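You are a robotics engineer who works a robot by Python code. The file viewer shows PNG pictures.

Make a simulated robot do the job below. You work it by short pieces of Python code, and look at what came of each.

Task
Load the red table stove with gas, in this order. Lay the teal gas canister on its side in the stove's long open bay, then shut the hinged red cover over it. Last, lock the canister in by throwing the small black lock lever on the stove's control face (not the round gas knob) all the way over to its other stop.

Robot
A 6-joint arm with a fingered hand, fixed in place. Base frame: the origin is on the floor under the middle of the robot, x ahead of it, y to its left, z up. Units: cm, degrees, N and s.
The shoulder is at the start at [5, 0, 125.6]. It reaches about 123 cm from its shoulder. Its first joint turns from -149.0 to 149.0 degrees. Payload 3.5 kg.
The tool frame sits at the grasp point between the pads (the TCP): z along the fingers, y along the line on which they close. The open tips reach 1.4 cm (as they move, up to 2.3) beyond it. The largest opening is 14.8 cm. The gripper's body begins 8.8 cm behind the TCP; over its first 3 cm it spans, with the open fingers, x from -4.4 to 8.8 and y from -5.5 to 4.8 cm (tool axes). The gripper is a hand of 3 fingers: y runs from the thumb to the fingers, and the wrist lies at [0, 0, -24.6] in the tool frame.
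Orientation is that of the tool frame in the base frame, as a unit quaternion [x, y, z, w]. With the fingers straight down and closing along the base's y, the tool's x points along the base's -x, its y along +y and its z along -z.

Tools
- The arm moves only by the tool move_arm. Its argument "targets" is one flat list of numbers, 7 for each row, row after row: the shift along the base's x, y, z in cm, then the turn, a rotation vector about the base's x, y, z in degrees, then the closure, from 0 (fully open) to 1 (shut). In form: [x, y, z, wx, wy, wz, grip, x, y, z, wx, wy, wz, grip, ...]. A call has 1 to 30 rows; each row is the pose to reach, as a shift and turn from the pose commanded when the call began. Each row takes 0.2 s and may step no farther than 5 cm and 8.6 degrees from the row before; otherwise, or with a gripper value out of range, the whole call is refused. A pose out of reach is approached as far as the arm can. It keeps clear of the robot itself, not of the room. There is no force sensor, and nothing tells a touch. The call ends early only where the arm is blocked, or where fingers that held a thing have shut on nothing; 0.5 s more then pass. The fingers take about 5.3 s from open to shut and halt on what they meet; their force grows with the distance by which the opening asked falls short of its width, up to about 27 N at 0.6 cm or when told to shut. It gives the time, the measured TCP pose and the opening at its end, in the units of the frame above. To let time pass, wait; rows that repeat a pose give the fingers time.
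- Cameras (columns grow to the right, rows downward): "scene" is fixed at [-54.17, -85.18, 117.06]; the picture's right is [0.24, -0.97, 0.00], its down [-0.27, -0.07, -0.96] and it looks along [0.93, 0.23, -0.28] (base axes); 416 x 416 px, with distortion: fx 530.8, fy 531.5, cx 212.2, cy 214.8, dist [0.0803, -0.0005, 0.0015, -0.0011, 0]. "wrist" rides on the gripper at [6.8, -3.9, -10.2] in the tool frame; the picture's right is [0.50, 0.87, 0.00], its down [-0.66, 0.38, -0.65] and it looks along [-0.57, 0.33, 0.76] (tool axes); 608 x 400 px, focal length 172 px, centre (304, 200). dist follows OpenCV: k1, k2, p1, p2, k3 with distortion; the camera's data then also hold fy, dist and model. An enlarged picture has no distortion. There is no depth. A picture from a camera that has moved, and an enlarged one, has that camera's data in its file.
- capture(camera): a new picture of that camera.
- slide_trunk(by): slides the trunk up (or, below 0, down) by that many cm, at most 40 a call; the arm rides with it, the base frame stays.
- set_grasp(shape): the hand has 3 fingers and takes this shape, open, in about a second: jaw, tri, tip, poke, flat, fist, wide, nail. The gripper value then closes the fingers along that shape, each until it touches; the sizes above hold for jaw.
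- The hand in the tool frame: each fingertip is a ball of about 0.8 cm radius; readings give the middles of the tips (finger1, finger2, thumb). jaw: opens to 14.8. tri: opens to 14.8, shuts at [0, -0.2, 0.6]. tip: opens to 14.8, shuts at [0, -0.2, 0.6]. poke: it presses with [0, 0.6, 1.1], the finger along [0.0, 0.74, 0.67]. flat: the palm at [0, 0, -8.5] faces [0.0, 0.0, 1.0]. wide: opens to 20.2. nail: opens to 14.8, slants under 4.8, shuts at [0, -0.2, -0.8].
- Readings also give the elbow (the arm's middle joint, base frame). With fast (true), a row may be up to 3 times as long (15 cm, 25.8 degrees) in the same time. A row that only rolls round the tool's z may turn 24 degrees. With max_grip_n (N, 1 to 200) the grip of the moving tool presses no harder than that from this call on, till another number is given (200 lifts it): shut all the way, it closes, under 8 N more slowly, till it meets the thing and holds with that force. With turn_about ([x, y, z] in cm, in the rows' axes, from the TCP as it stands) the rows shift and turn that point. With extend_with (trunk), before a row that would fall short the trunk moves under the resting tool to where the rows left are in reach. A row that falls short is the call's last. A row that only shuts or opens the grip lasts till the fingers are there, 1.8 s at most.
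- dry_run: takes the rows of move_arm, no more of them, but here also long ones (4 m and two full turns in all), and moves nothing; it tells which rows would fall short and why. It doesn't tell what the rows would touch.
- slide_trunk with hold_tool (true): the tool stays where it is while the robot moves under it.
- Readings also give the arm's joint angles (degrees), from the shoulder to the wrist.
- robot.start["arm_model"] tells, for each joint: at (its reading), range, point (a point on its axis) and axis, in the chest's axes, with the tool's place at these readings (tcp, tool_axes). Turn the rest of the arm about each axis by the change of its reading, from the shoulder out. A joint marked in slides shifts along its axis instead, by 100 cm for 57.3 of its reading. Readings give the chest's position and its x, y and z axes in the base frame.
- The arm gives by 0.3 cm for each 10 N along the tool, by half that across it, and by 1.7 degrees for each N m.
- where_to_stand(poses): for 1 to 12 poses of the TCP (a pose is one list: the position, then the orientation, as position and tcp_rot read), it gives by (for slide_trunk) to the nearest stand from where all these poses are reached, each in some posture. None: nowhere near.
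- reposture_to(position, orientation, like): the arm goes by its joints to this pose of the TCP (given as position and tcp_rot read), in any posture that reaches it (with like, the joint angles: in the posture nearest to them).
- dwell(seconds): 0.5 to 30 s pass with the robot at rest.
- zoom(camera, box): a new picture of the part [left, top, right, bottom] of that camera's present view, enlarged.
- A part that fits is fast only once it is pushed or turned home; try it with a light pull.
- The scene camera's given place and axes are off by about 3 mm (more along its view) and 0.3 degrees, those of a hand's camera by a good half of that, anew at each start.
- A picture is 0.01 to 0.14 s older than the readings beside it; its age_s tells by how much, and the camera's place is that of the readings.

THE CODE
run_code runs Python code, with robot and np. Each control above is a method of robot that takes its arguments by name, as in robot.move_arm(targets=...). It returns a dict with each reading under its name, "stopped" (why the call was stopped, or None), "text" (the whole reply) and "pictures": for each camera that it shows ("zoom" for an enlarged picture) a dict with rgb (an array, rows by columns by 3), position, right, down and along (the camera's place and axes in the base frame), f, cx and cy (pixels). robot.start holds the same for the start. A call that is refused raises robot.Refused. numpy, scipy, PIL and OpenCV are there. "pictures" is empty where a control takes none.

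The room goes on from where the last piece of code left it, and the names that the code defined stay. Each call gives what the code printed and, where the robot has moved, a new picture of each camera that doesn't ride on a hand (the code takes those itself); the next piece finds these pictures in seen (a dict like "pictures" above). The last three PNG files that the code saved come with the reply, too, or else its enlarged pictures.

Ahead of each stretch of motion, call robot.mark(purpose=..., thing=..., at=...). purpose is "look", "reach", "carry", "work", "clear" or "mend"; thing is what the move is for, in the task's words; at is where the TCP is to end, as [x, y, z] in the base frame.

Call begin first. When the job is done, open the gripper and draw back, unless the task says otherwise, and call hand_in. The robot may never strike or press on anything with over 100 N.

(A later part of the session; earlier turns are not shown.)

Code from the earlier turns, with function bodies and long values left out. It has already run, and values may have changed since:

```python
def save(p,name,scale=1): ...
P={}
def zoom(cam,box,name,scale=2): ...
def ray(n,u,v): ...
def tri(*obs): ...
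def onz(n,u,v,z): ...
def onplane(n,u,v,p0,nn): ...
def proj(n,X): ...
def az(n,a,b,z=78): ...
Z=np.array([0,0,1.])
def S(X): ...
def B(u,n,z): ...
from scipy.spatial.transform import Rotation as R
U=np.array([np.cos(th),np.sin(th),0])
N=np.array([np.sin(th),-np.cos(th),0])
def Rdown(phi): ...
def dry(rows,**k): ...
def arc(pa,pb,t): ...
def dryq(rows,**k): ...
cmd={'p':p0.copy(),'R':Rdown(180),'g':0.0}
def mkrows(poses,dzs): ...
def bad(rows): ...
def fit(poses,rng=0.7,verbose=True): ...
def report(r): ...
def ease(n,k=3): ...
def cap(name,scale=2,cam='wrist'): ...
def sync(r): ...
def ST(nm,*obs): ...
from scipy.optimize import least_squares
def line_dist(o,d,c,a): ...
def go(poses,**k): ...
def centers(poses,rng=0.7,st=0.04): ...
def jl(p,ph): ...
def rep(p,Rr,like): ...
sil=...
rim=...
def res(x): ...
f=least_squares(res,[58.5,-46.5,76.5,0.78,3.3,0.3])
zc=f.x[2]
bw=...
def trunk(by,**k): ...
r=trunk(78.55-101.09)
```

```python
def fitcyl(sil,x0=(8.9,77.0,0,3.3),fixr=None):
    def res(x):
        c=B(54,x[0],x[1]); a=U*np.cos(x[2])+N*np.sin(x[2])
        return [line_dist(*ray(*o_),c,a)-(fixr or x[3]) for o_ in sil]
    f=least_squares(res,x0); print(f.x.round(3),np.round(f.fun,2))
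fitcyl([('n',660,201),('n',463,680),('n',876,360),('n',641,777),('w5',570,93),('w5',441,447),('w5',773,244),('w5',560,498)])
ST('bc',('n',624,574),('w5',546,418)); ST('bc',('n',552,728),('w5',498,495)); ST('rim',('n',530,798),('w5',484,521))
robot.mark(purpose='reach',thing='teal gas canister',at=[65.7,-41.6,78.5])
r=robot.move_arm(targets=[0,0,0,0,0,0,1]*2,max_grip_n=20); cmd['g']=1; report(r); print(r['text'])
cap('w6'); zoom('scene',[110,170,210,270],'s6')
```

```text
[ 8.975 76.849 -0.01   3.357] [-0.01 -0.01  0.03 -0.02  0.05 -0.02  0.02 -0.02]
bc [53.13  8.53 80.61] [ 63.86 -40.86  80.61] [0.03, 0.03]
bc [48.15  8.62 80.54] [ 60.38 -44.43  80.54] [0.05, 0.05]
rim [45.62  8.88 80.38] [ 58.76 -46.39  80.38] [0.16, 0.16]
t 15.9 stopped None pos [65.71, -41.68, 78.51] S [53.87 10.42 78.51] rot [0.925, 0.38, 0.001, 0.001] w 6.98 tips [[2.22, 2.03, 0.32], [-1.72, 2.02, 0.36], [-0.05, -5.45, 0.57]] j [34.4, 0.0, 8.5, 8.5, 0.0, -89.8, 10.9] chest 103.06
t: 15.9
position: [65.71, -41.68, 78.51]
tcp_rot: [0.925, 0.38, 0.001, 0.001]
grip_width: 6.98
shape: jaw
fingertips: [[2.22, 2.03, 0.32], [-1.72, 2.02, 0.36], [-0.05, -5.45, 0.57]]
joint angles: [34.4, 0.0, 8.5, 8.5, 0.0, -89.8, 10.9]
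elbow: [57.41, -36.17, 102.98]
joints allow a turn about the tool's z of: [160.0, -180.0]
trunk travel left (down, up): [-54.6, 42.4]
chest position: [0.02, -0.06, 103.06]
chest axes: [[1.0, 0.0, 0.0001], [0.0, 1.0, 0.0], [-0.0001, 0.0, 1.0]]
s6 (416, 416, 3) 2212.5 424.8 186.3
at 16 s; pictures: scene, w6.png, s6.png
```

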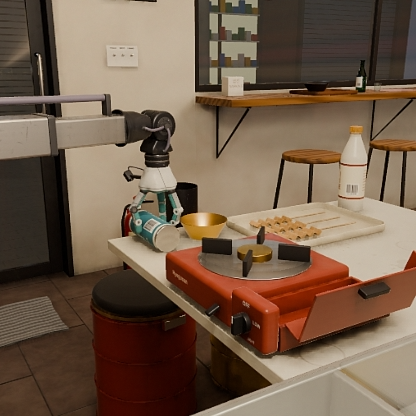

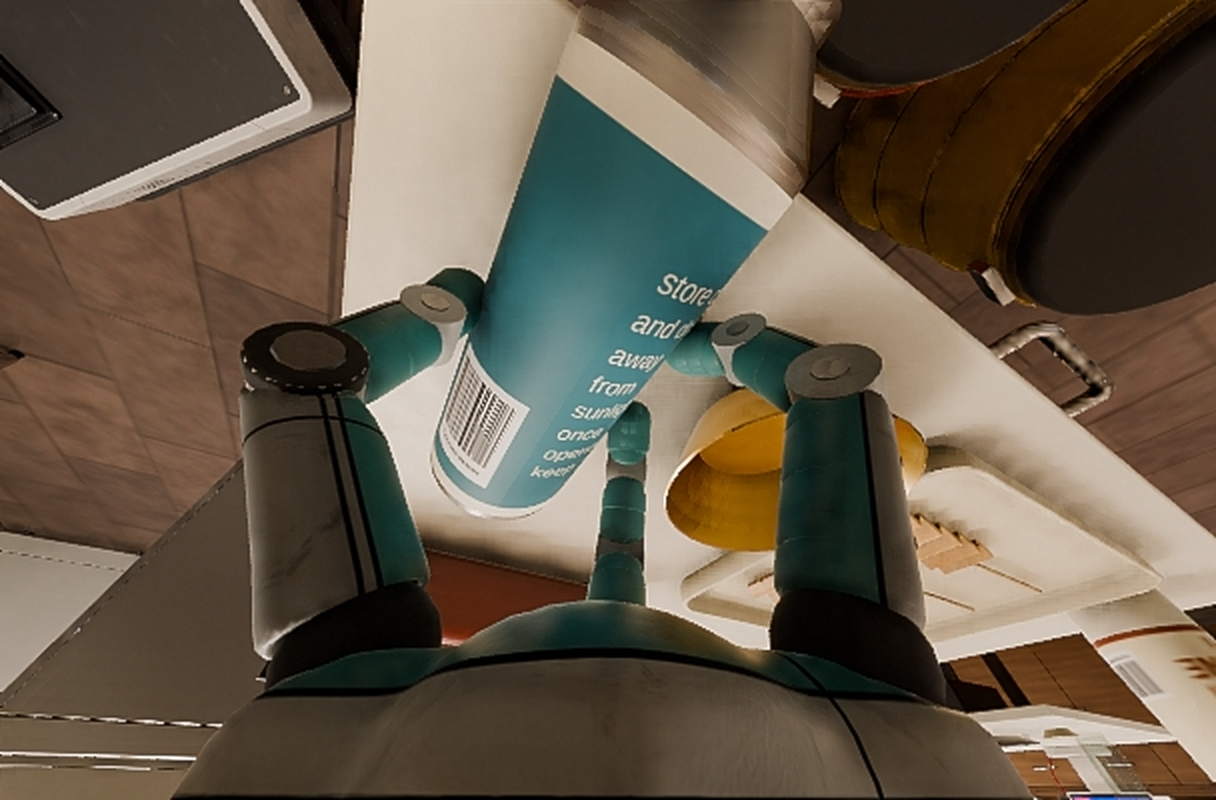

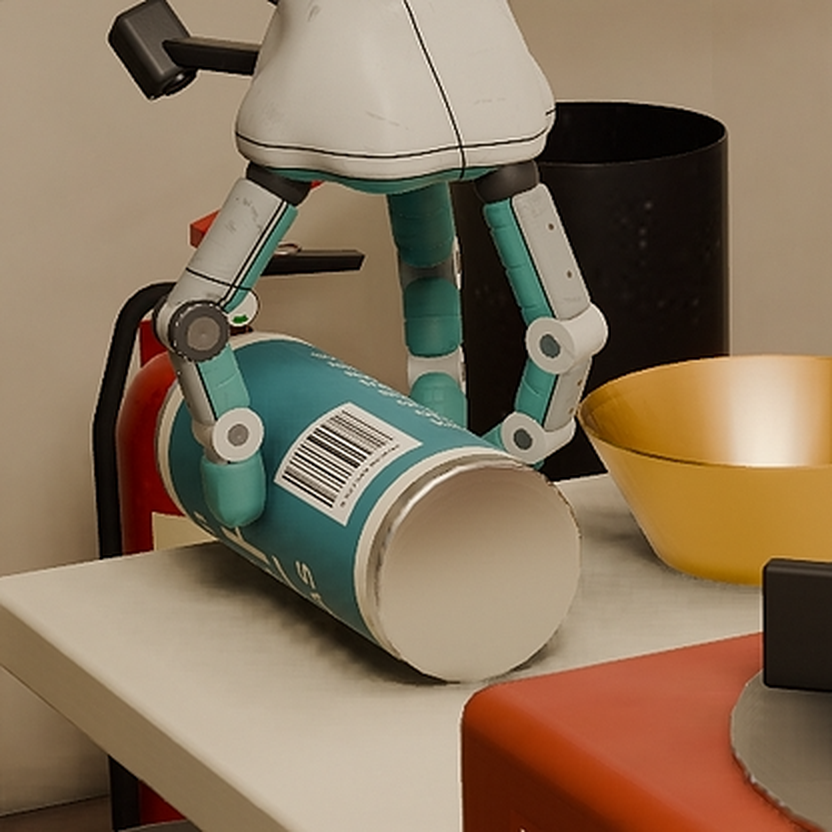

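```python
fitcyl([('w6',557,75),('w6',435,441),('w6',767,232),('w6',553,497)],fixr=3.33)
robot.mark(purpose='carry',thing='teal gas canister',at=[31.5,-82.5,80.5])
r=trunk(2.5)
cap('w7'); zoom('scene',[110,170,210,270],'s7')
```

```text
[ 8.571 77.022 -0.014  3.3  ] [ 0.03 -0.03  0.04 -0.04]
t 16.9 stopped None pos [65.67, -41.53, 81.09] S [53.95 10.28 81.09] rot [0.925, 0.381, 0.002, 0.002] w 6.81 tips [[1.82, 1.92, 0.19], [-1.29, 1.98, 0.24], [-0.05, -5.45, 0.57]] j [34.3, 0.0, 8.4, 8.4, -0.1, -89.7, 10.9] chest 105.63
s7 (416, 416, 3) 2212.5 424.8 186.3
at 17 s; pictures: scene, w7.png, s7.png
```

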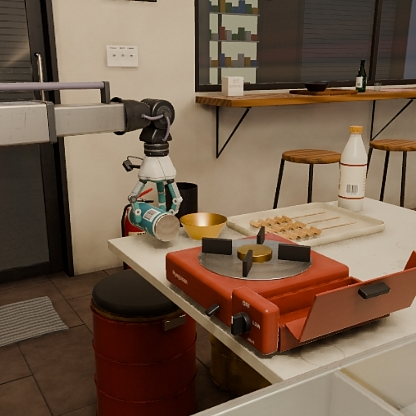

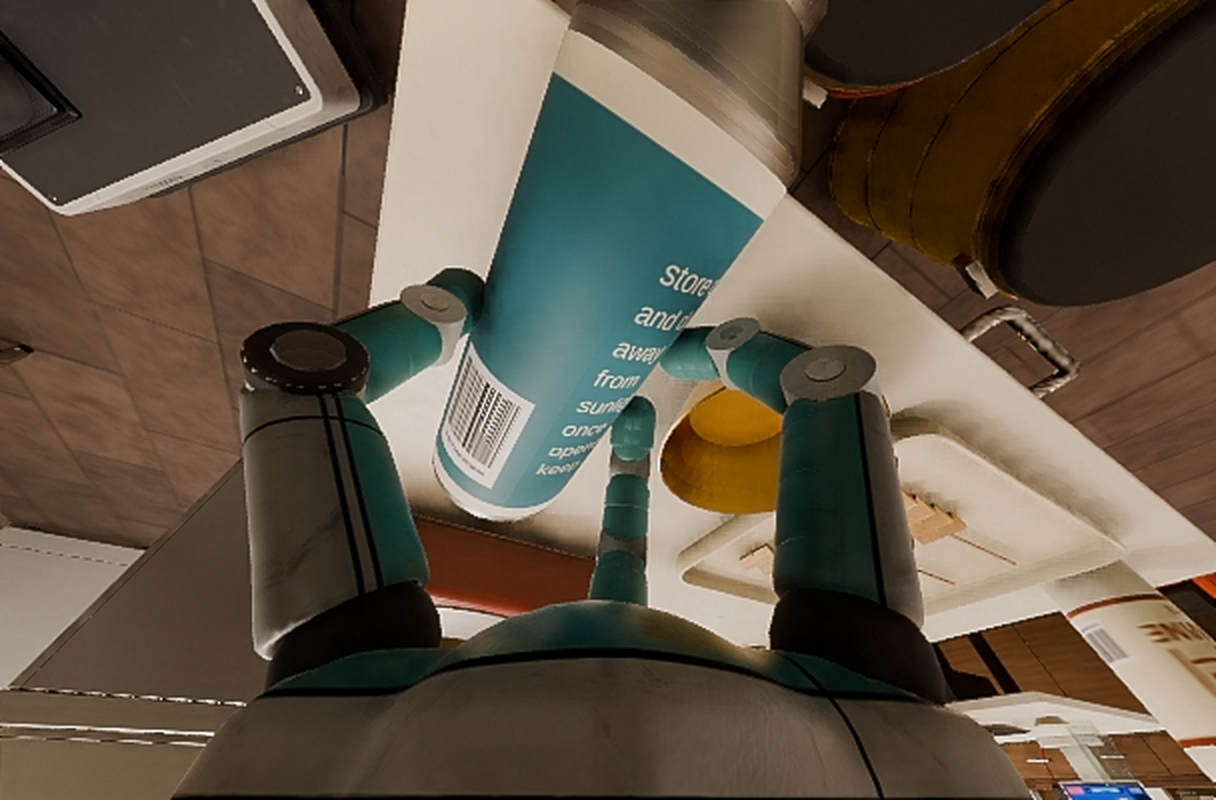

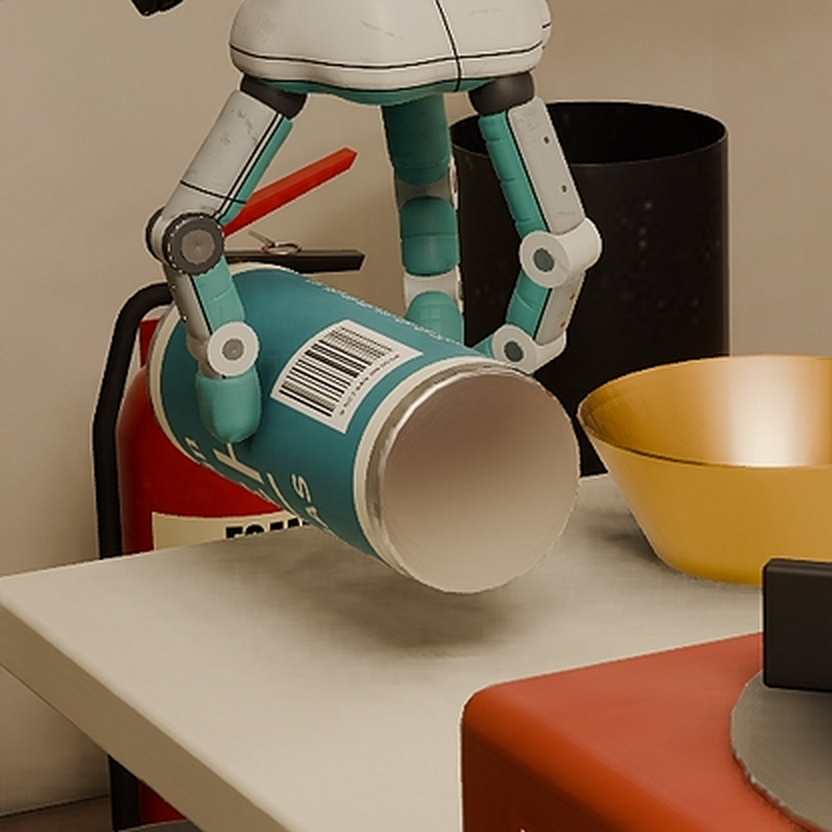

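```python
for i in range(3):
    r=robot.dwell(seconds=0.5); report(r)
    if r['fingertips'][0][1]<1.75: break
cap('w8')
```

```text
t 17.4 stopped None pos [65.67, -41.53, 81.08] S [53.95 10.28 81.08] rot [0.925, 0.381, 0.002, 0.002] w 6.73 tips [[1.84, 1.88, 0.25], [-1.29, 1.98, 0.24], [-0.05, -5.45, 0.57]] j [34.3, 0.0, 8.4, 8.4, -0.1, -89.7, 10.9] chest 105.63
t 17.9 stopped None pos [65.67, -41.53, 81.08] S [53.95 10.28 81.08] rot [0.925, 0.381, 0.002, 0.002] w 6.73 tips [[1.84, 1.88, 0.25], [-1.29, 1.98, 0.24], [-0.05, -5.45, 0.57]] j [34.3, 0.0, 8.4, 8.4, -0.1, -89.7, 10.9] chest 105.63
t 18.4 stopped None pos [65.67, -41.53, 81.08] S [53.95 10.28 81.08] rot [0.925, 0.381, 0.002, 0.002] w 6.77 tips [[1.84, 1.88, 0.25], [-1.29, 1.89, 0.2], [-0.05, -5.45, 0.57]] j [34.3, 0.0, 8.4, 8.4, -0.1, -89.7, 10.9] chest 105.63
at 18 s; pictures: scene, w8.png
```

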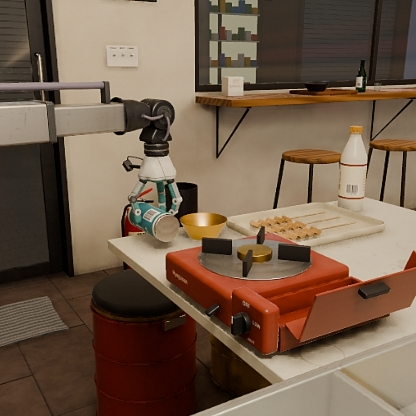

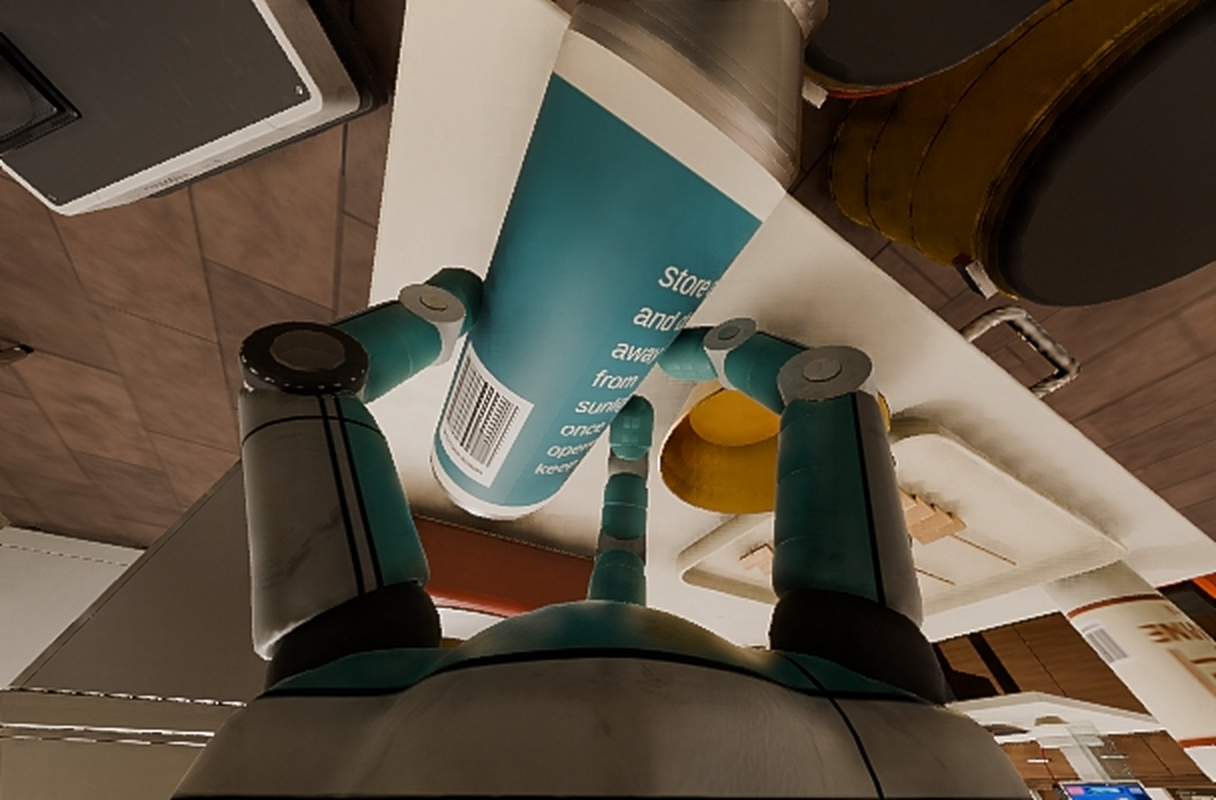

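```python
pb=B(1.1,16.9,95)
robot.mark(purpose='carry',thing='teal gas canister',at=[float(pb[0]),float(pb[1]),80.5])
r=trunk(95-81.08)
assert r['grip_width']>6.2 and r['fingertips'][0][1]>1.6
pb[2]=r['position'][2]
r=rep(pb,Rdown(134.0),jl(pb,134.0))
cap('w9'); zoom('scene',[230,170,416,356],'s9')
```

```text
t 20.6 stopped None pos [65.65, -41.55, 94.9] S [53.92 10.28 94.9 ] rot [0.925, 0.381, 0.002, 0.002] w 6.78 tips [[1.9, 1.88, 0.29], [-1.45, 1.92, 0.17], [0.02, -5.46, 0.61]] j [34.4, 0.0, 8.4, 8.4, -0.1, -89.7, 10.9] chest 119.43
t 24.1 stopped None pos [32.78, -83.43, 95.03] S [ 1.1  16.93 95.03] rot [0.391, 0.92, 0.001, -0.003] w 6.84 tips [[1.89, 1.64, 0.3], [-1.39, 1.81, 0.19], [0.03, -5.55, 0.57]] j [71.6, 0.0, 12.6, 12.6, -0.1, -90.2, -115.5] chest 119.46
s9 (416, 416, 3) 1194.8 -39.0 100.5
at 24 s; pictures: scene, w9.png, s9.png
```

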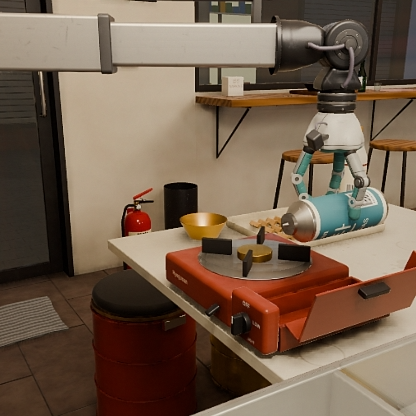

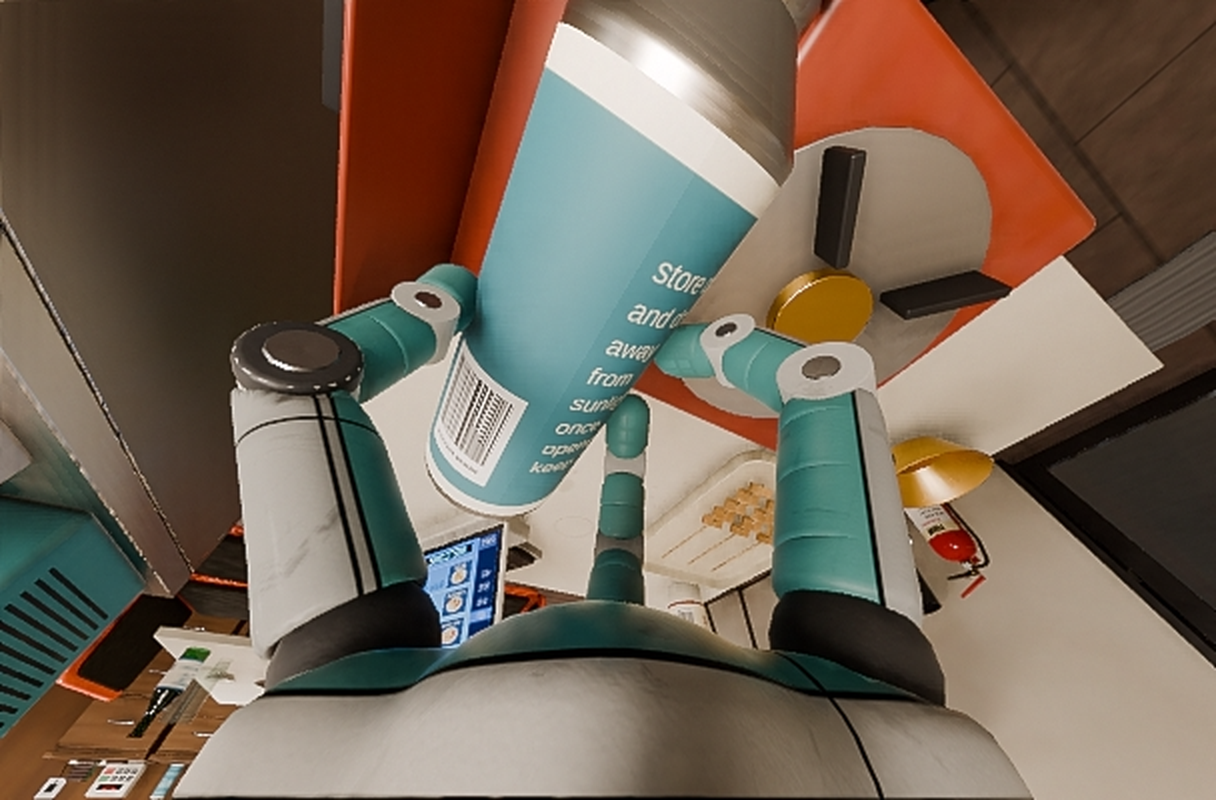

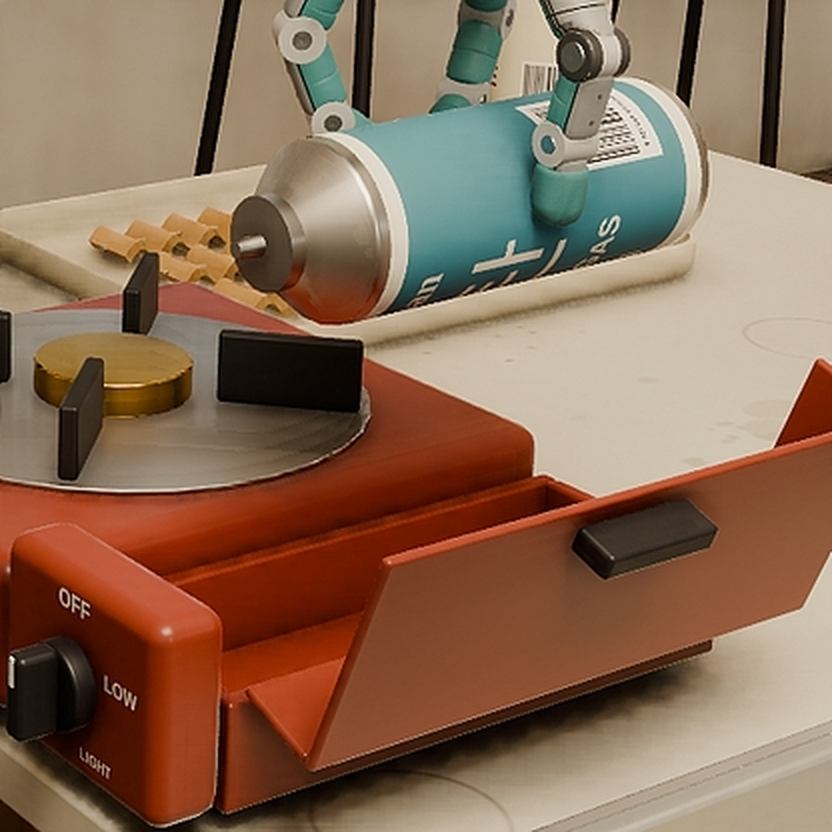

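```python
def fitcyl2(sil,x0,rr=3.33,dzs=0.5):
    def res(x):
        c=B(x[0],16.9,x[1]); a=N+U*x[2]+Z*x[3]; a=a/np.linalg.norm(a); out=[]
        for o_ in sil:
            o,d=ray(*o_); o=o+(Z*dzs if o[0]<-50 else 0); out.append(line_dist(o,d,c,a)-rr)
        return out
    f=least_squares(res,x0); print(f.x.round(3),np.round(f.fun,2)); return f.x
ws=[('w9',545,67),('w9',429,437),('w9',757,219),('w9',547,494)]
ss=[('s9',360,127),('s9',500,101),('s9',400,311),('s9',640,254)]
fitcyl2(ws,[-0.7,93.4,0,0]); x=fitcyl2(ws+ss,[-0.7,93.4,0,0])
print('valve tip',S(onplane('s9',240,248,B(x[0]-11.5*x[2],0,0),U)),'base near rim',S(onplane('s9',711,170,B(x[0]+8*x[2]-3.33,0,0),U)))
print('wrist rim',S(onz('w9',478,514,x[1]+3.33)),'band',S(onz('w9',660,143,x[1]+3.33)))
print('cover fold',S(onz('w9',518,0,78.6)),S(onz('w9',452,255,78.6)),'lip',S(onz('w9',346,10,86.85)),S(onz('w9',337,300,86.85)))
zoom('wrist',[370,0,470,66],'o')
zoom('wrist',[270,130,450,250],'q')
```

```text
[-1.038 93.542  0.003 -0.007] [-0. -0.  0.  0.]
[-1.035 93.536  0.     0.014] [ 0.04 -0.04  0.05 -0.05 -0.04 -0.03 -0.02 -0.05]
valve tip [-1.04  5.68 92.87] base near rim [-4.37 24.69 93.71]
wrist rim [-1.02 25.14 96.87] band [-1.57 10.06 96.87]
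cover fold [-8.67  8.75 78.6 ] [-8.7  23.22 78.6 ] lip [-12.13  12.37  86.85] [-11.96  24.81  86.85]
o (400, 608, 3) 1044.9 -399.0 1212.1
q (400, 608, 3) 574.7 117.3 233.3
at 24 s; pictures: o.png, q.png
```

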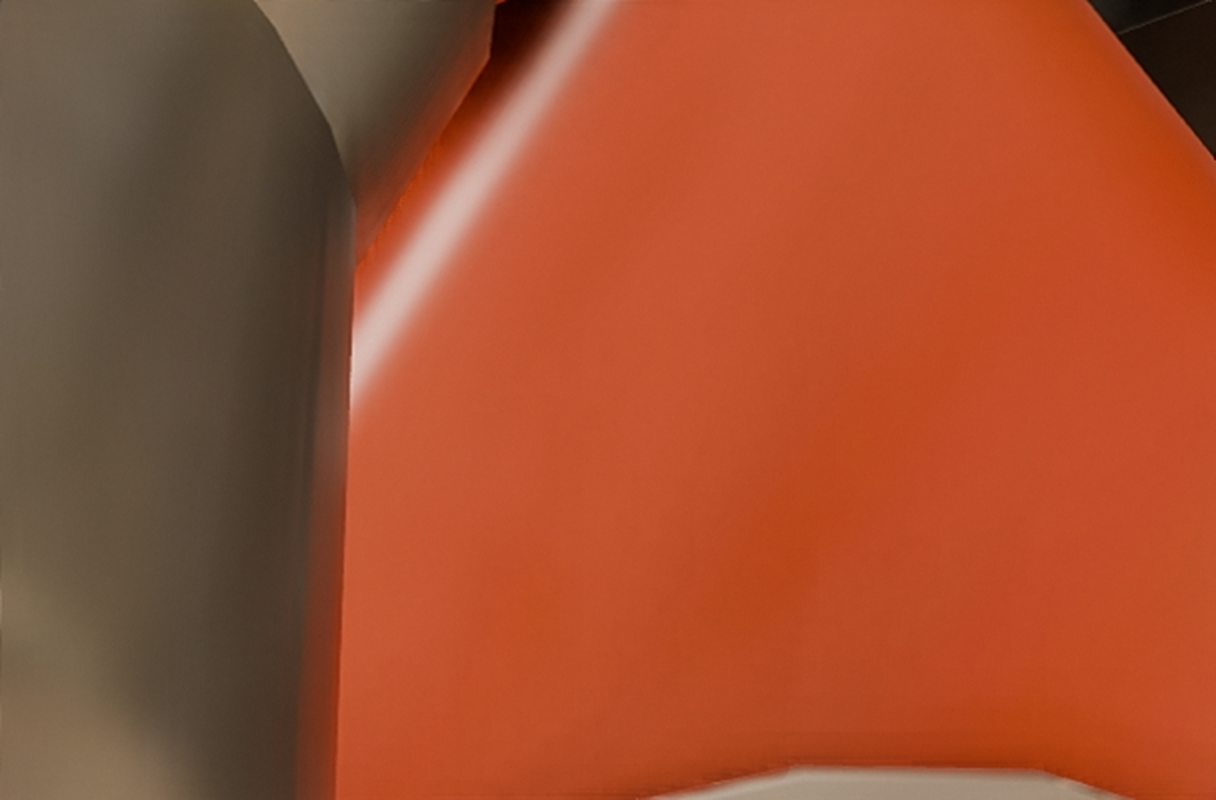

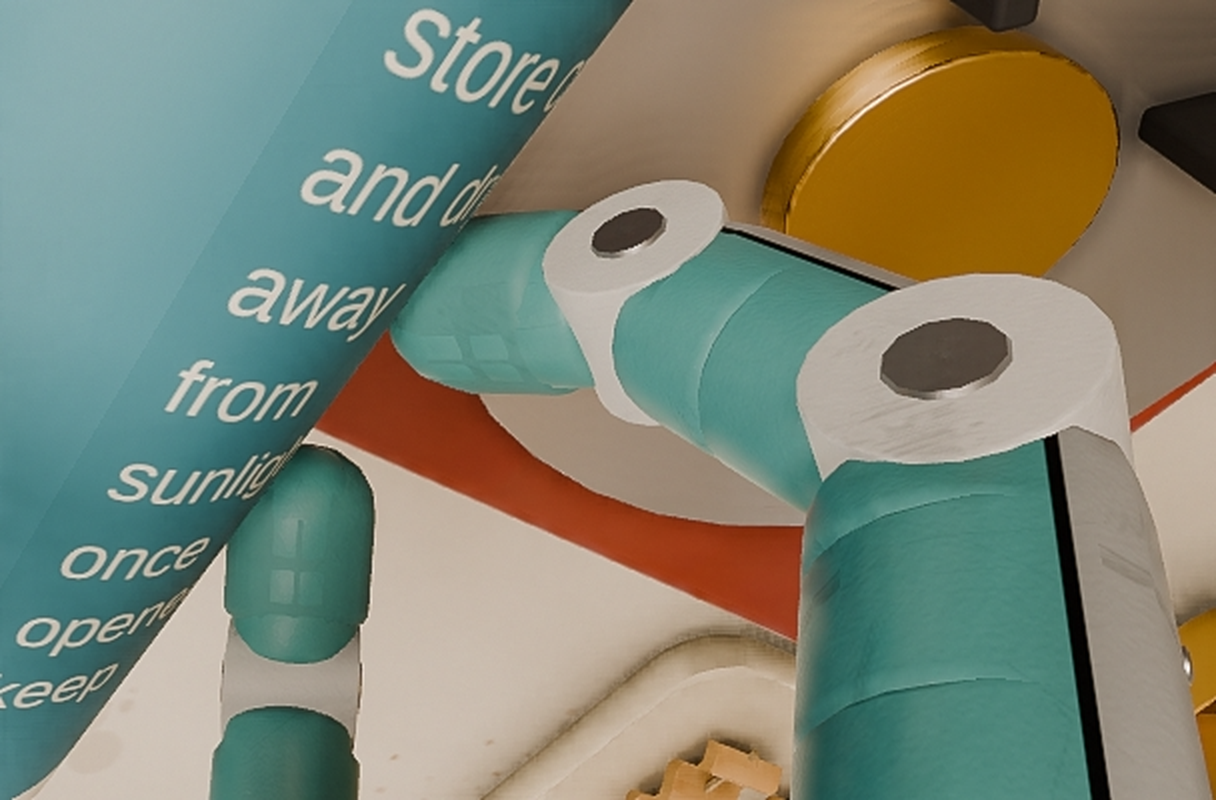

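```python
def ray0(n,u,v,_r=ray): return _r(n,u,v)
def ray(n,u,v):
    o,d=ray0(n,u,v)
    return (o+0.5*Z if o[0]<-50 else o),d
ST('f1 distal pin',('q',628,232),('s9',332,123))
ST('f1 mid pin',('q',946,358),('s9',301,40))
ST('thumb distal pin',('w9',427,299),('s9',549,145))
ST('thumb mid pin',('w9',300,348),('s9',577,55))
ST('body rear corner',('m',520,60),('s9',530,432))
ST('support',('w9',850,150),('s9',68,407))
print('body top rear edge',S(onplane('s9',400,371,B(0,27.0,0),N)),S(onplane('s9',500,417,B(0,27.0,0),N)))
print('thumb bottom',S(onplane('s9',558,226,B(-4.45,0,0),U)))
```

```text
f1 distal pin [ 2.96 12.88 95.92] [ 31.25 -79.24  95.92] [0.02, 0.02]
f1 mid pin [ 3.47 11.64 99.08] [ 30.74 -78.    99.08] [0.06, 0.06]
thumb distal pin [-5.   15.8  96.55] [ 27.65 -86.92  96.55] [0.06, 0.06]
thumb mid pin [-6.   15.72 99.89] [ 26.88 -87.56  99.89] [0.03, 0.03]
body rear corner [ 5.2  26.55 80.37] [ 42.46 -87.38  80.37] [0.12, 0.12]
support [ 8.74  5.6  84.3 ] [ 30.24 -70.    84.3 ] [0.13, 0.13]
body top rear edge [13.88 27.   80.15] [ 7.55 27.   80.08]
thumb bottom [-4.45 17.04 93.28]
at 24 s; pictures: none, as the robot has not moved
```

```python
r=trunk(83.5-95.03)
cap('w10'); zoom('scene',[230,220,400,390],'s10')
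```

```text
t 26.0 stopped None pos [32.74, -83.52, 83.42] S [ 1.01 16.97 83.42] rot [0.393, 0.92, 0.001, -0.003] w 6.84 tips [[1.89, 1.64, 0.3], [-1.26, 1.81, 0.23], [0.03, -5.55, 0.57]] j [71.6, 0.0, 12.6, 12.6, -0.1, -90.2, -115.4] chest 108.05
s10 (416, 416, 3) 1310.1 -43.7 -12.1
at 26 s; pictures: scene, w10.png, s10.png
```

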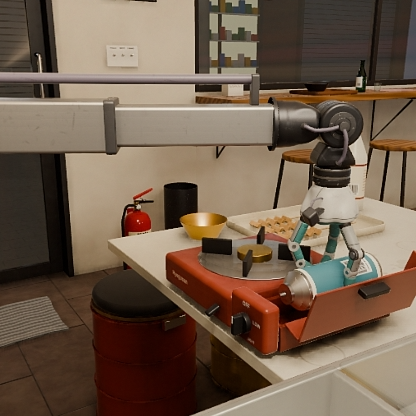

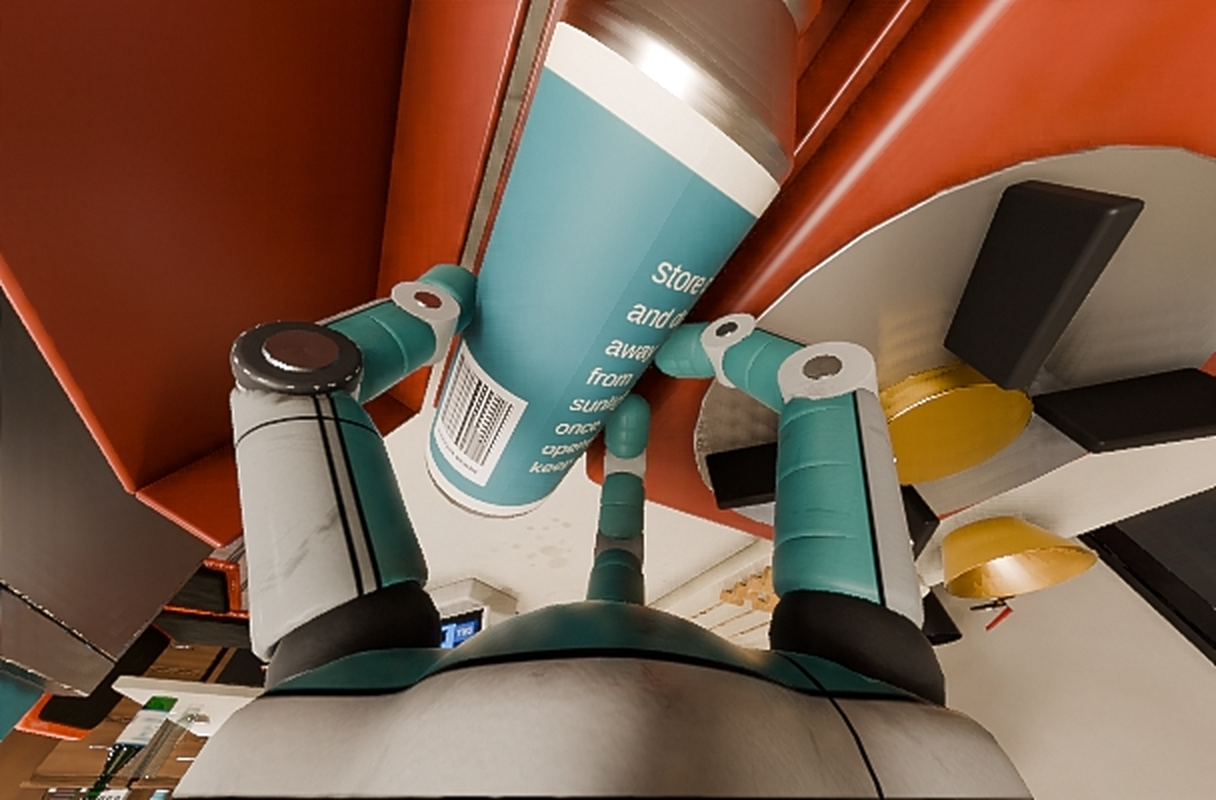

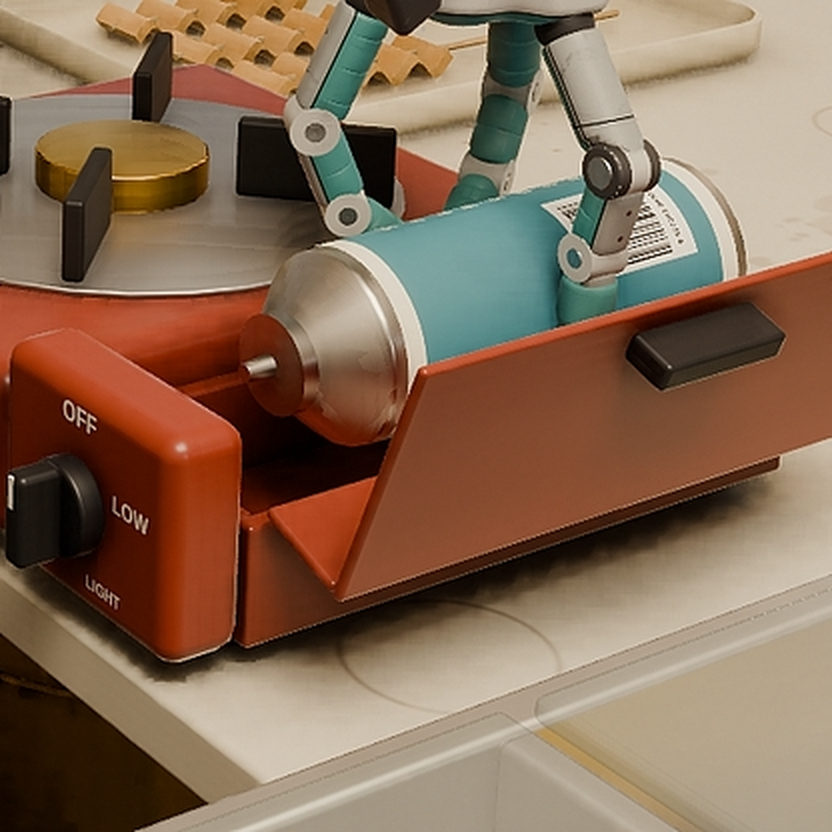

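```python
ws=[('w10',545,67),('w10',429,437),('w10',757,219),('w10',547,494)]
x=fitcyl2(ws,[-0.7,82,0,0])
print('outer wall outer edge',S(onz('w10',551,0,78.8)),S(onz('w10',512,140,78.8)),'cover edge',S(onz('w10',529,0,79.55)),S(onz('w10',461,255,79.55)))
print('inner wall edge',S(onz('w10',909,0,78.85)),S(onz('w10',797,155,78.85)),'body',S(onz('w10',933,0,78.85)))
print('valve',S(onplane('s10',246,370,B(x[0],0,0),U)),'rim',S(onz('w10',478,514,x[1]+3.33)))
print(S(P['w10']['position']))
ST('rear lip',('w10',134,493),('m',752,752)); ST('support',('w10',1140,203),('w9',864,153))
print('support2',S(onz('w10',707,455,81.5)),S(onz('w10',718,508,84.5)))
```

```text
[-0.963 81.909  0.002 -0.007] [ 0.  0. -0. -0.]
outer wall outer edge [-5.16  8.89 78.8 ] [-5.09 12.49 78.8 ] cover edge [-5.56  9.23 79.55] [-5.53 16.87 79.55]
inner wall edge [ 3.74  3.93 78.85] [ 3.83  8.   78.85] body [ 4.34  3.59 78.85]
valve [-0.97  5.67 81.82] rim [-0.95 25.14 85.24]
[-2.68 10.07 93.69]
rear lip [-12.11  27.1   86.68] [ 30.55 -99.95  86.68] [0.04, 0.04]
support [ 9.27  5.46 84.44] [ 30.52 -69.53  84.44] [0.0, 0.0]
support2 [ 9.03 20.02 81.5 ] [ 9.14 20.36 84.5 ]
at 26 s; pictures: none, as the robot has not moved
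```

```python
r=trunk(80.45-83.45)
cap('w11'); zoom('scene',[230,220,400,390],'s11')
```

```text
t 27.0 stopped None pos [32.81, -83.45, 80.48] S [ 1.11 16.96 80.48] rot [0.393, 0.92, 0.001, -0.003] w 6.85 tips [[2.02, 1.71, 0.18], [-1.26, 1.81, 0.23], [0.03, -5.55, 0.57]] j [71.6, 0.0, 12.6, 12.6, -0.1, -90.2, -115.4] chest 105.01
s11 (416, 416, 3) 1310.1 -43.7 -12.1
at 27 s; pictures: scene, w11.png, s11.png
```

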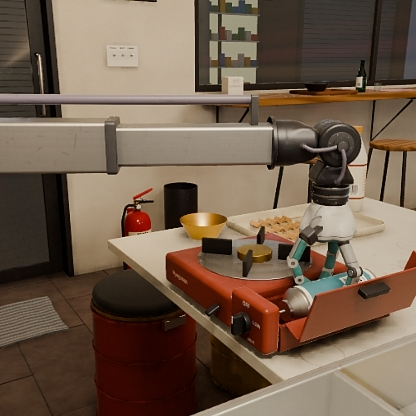

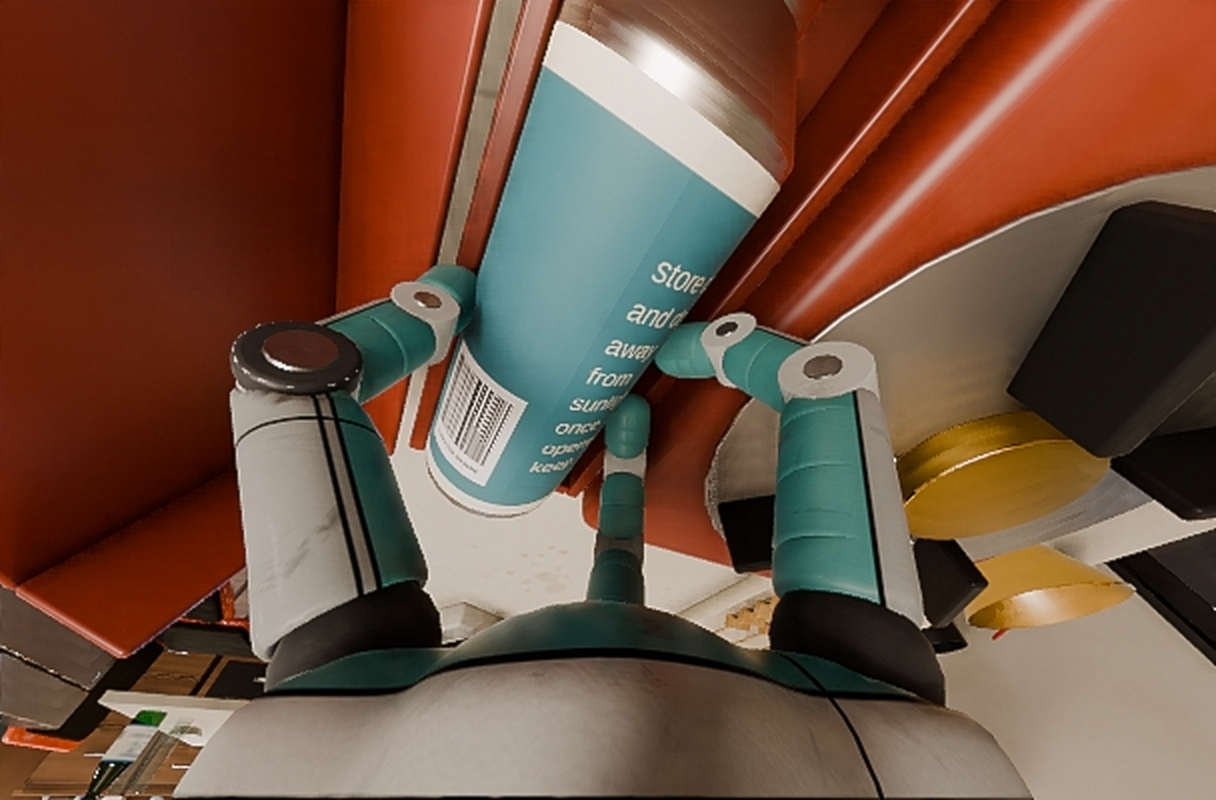

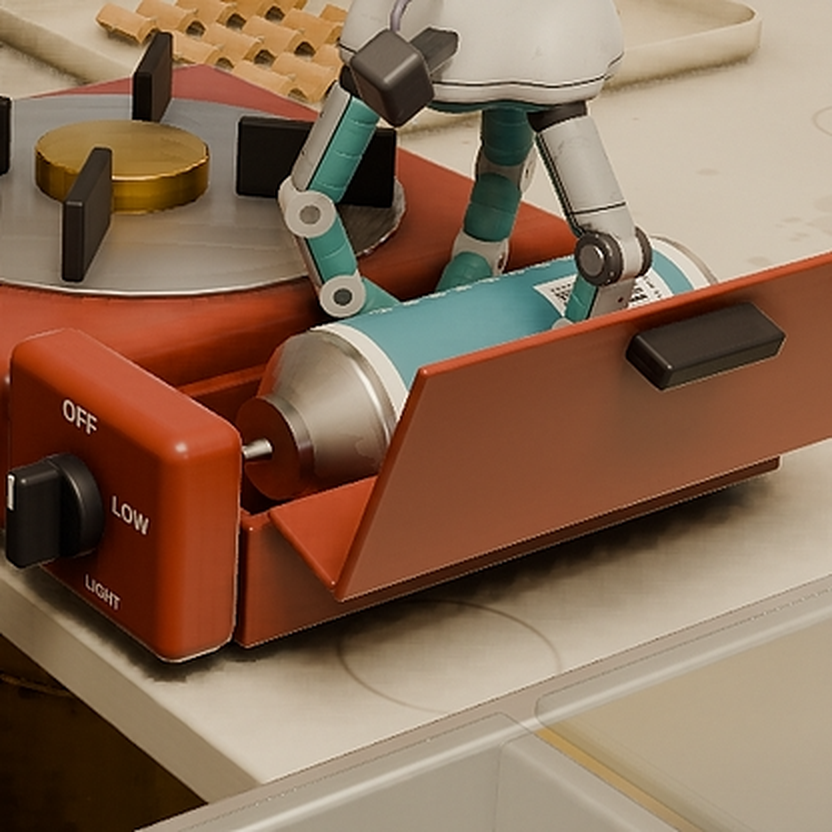

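```python
robot.mark(purpose='clear',thing='teal gas canister',at=[32.8,-83.5,92])
r=robot.move_arm(targets=[0,0,0,0,0,0,0.40]); cmd['g']=0.40; report(r)
cap('w12'); zoom('scene',[230,220,400,390],'s12')
```

```text
t 28.7 stopped None pos [32.45, -83.59, 80.42] S [ 0.75 16.81 80.42] rot [0.39, 0.921, 0.0, -0.002] w 9.7 tips [[4.98, 2.4, 0.66], [-5.04, 2.62, 0.5], [0.0, -5.49, 0.58]] j [71.7, 0.0, 12.6, 12.6, -0.1, -90.1, -115.8] chest 105.01
s12 (416, 416, 3) 1310.1 -43.7 -12.1
at 29 s; pictures: scene, w12.png, s12.png
```

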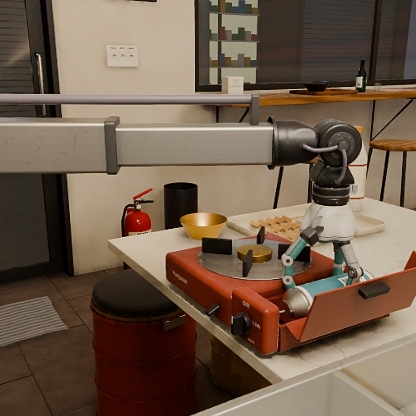

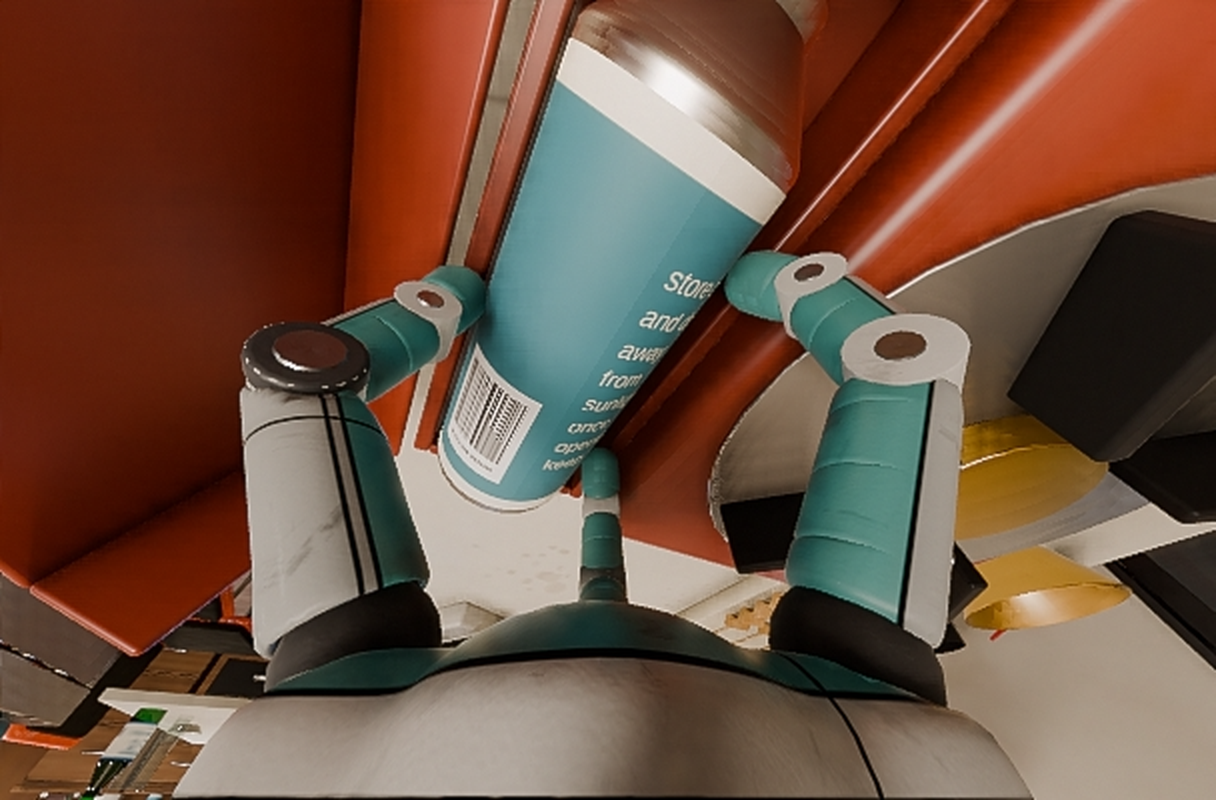

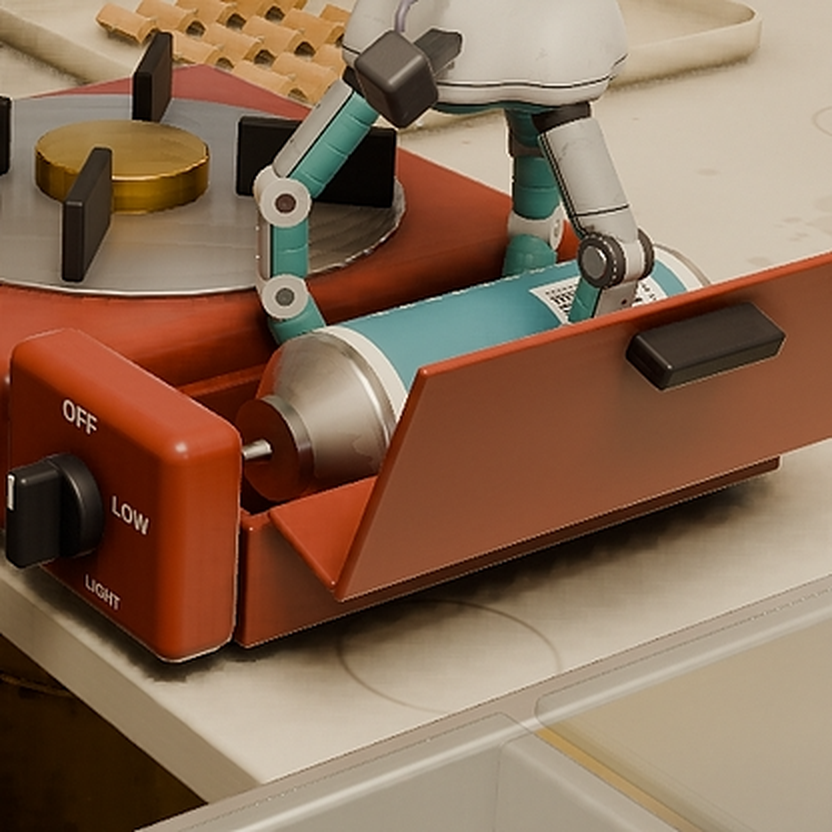

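```python
r=trunk(10.3)
cap('w13'); zoom('scene',[230,200,416,386],'s13')
```

```text
t 30.4 stopped None pos [32.85, -83.42, 90.67] S [ 1.16 16.97 90.67] rot [0.392, 0.92, 0.003, 0.001] w 8.83 tips [[4.43, 2.51, 0.67], [-4.54, 2.62, 0.62], [-0.05, -5.23, 0.59]] j [71.6, 0.0, 12.6, 12.6, 0.1, -90.1, -115.6] chest 115.24
s13 (416, 416, 3) 1199.0 -40.0 33.3
at 30 s; pictures: scene, w13.png, s13.png
```

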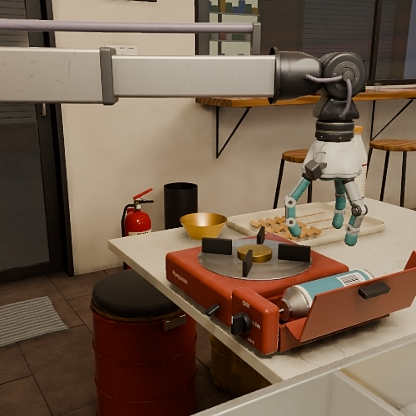

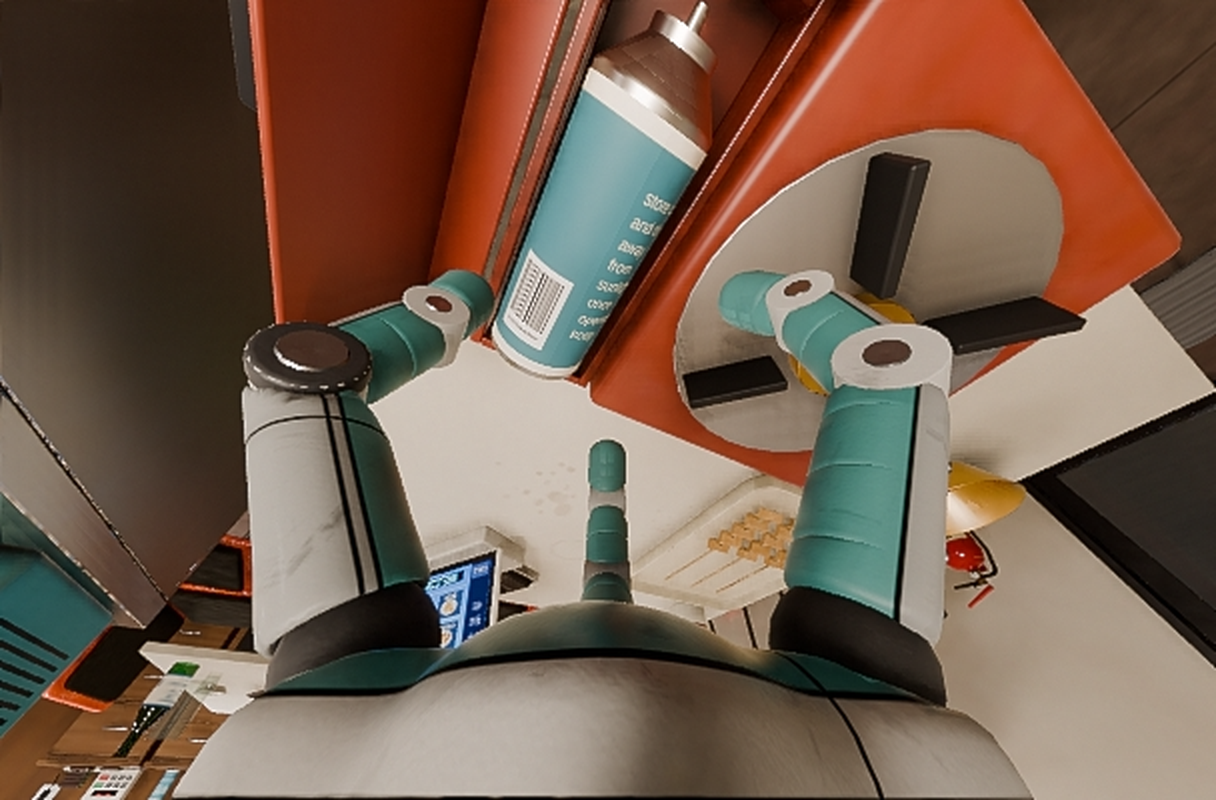

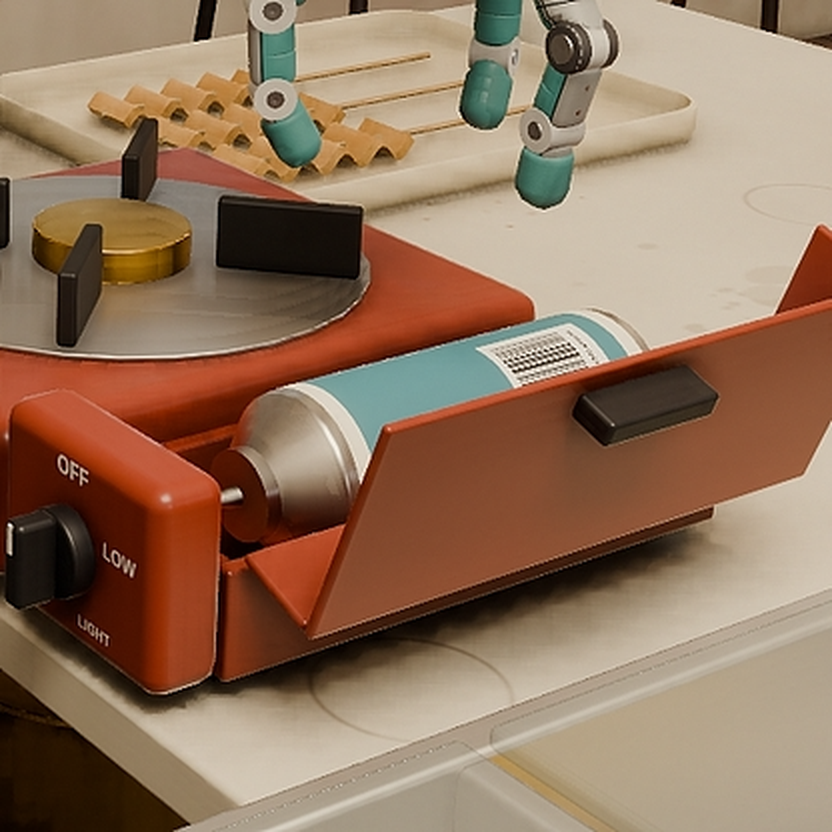

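```python
x=fitcyl2([('w13',583,89),('w13',496,325),('w13',698,170),('w13',580,364),('s13',330,378),('s13',490,333)],[-0.7,78.7,0,0])
print('handle',S(onz('w13',250,108,86)))
print('counter foot',S(onz('k',555,535,0)),S(onz('k',435,800,0)),S(onz('w2',695,290,0)),S(onz('w3',603,370,0)))
print('counter top edge', [S(onz('w2',*uv,z)) for z in (85,95) for uv in [(950,335),(1215,60)]],[S(onz('w3',*uv,z)) for z in (85,95) for uv in [(630,555),(790,497)]],[S(onz('w13',*uv,z)) for z in (85,95) for uv in [(0,380),(170,600)]])
def Rt(phi,al):  # tool z leaned by al toward the tool's own +y
    R0=Rdown(phi); return R0*R.from_rotvec([-al,0,0],degrees=True)
print(Rt(134.7,30).apply([0,0,1])@U, Rt(44.7,42).apply([0,0.74,0.67]))
```

```text
[-0.626 79.152  0.008  0.001] [-0.02 -0.07 -0.02 -0.09 -0.01  0.04]
handle [-12.98  15.96  86.  ]
counter foot [-38.66   0.8    0.  ] [-38.84 -17.75   0.  ] [-40.12 -38.5    0.  ] [-41.79 -39.08   0.  ]
counter top edge [array([-31.68,  -7.08,  85.  ]), array([-30.18,  10.26,  85.  ]), array([-19.21,  -4.59,  95.  ]), array([-18.27,   6.18,  95.  ])] [array([-25.23, -20.57,  85.  ]), array([-22.64,   6.25,  85.  ]), array([-6.41, -9.41, 95.  ]), array([-4.81,  7.22, 95.  ])] [array([-27.53,  37.88,  85.  ]), array([-26.87,  76.03,  85.  ]), array([-11.97,  20.41,  95.  ]), array([-11.72,  34.59,  95.  ])]
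0.5 [ 0.70216002 -0.70955179 -0.00275038]
at 30 s; pictures: none, as the robot has not moved
```

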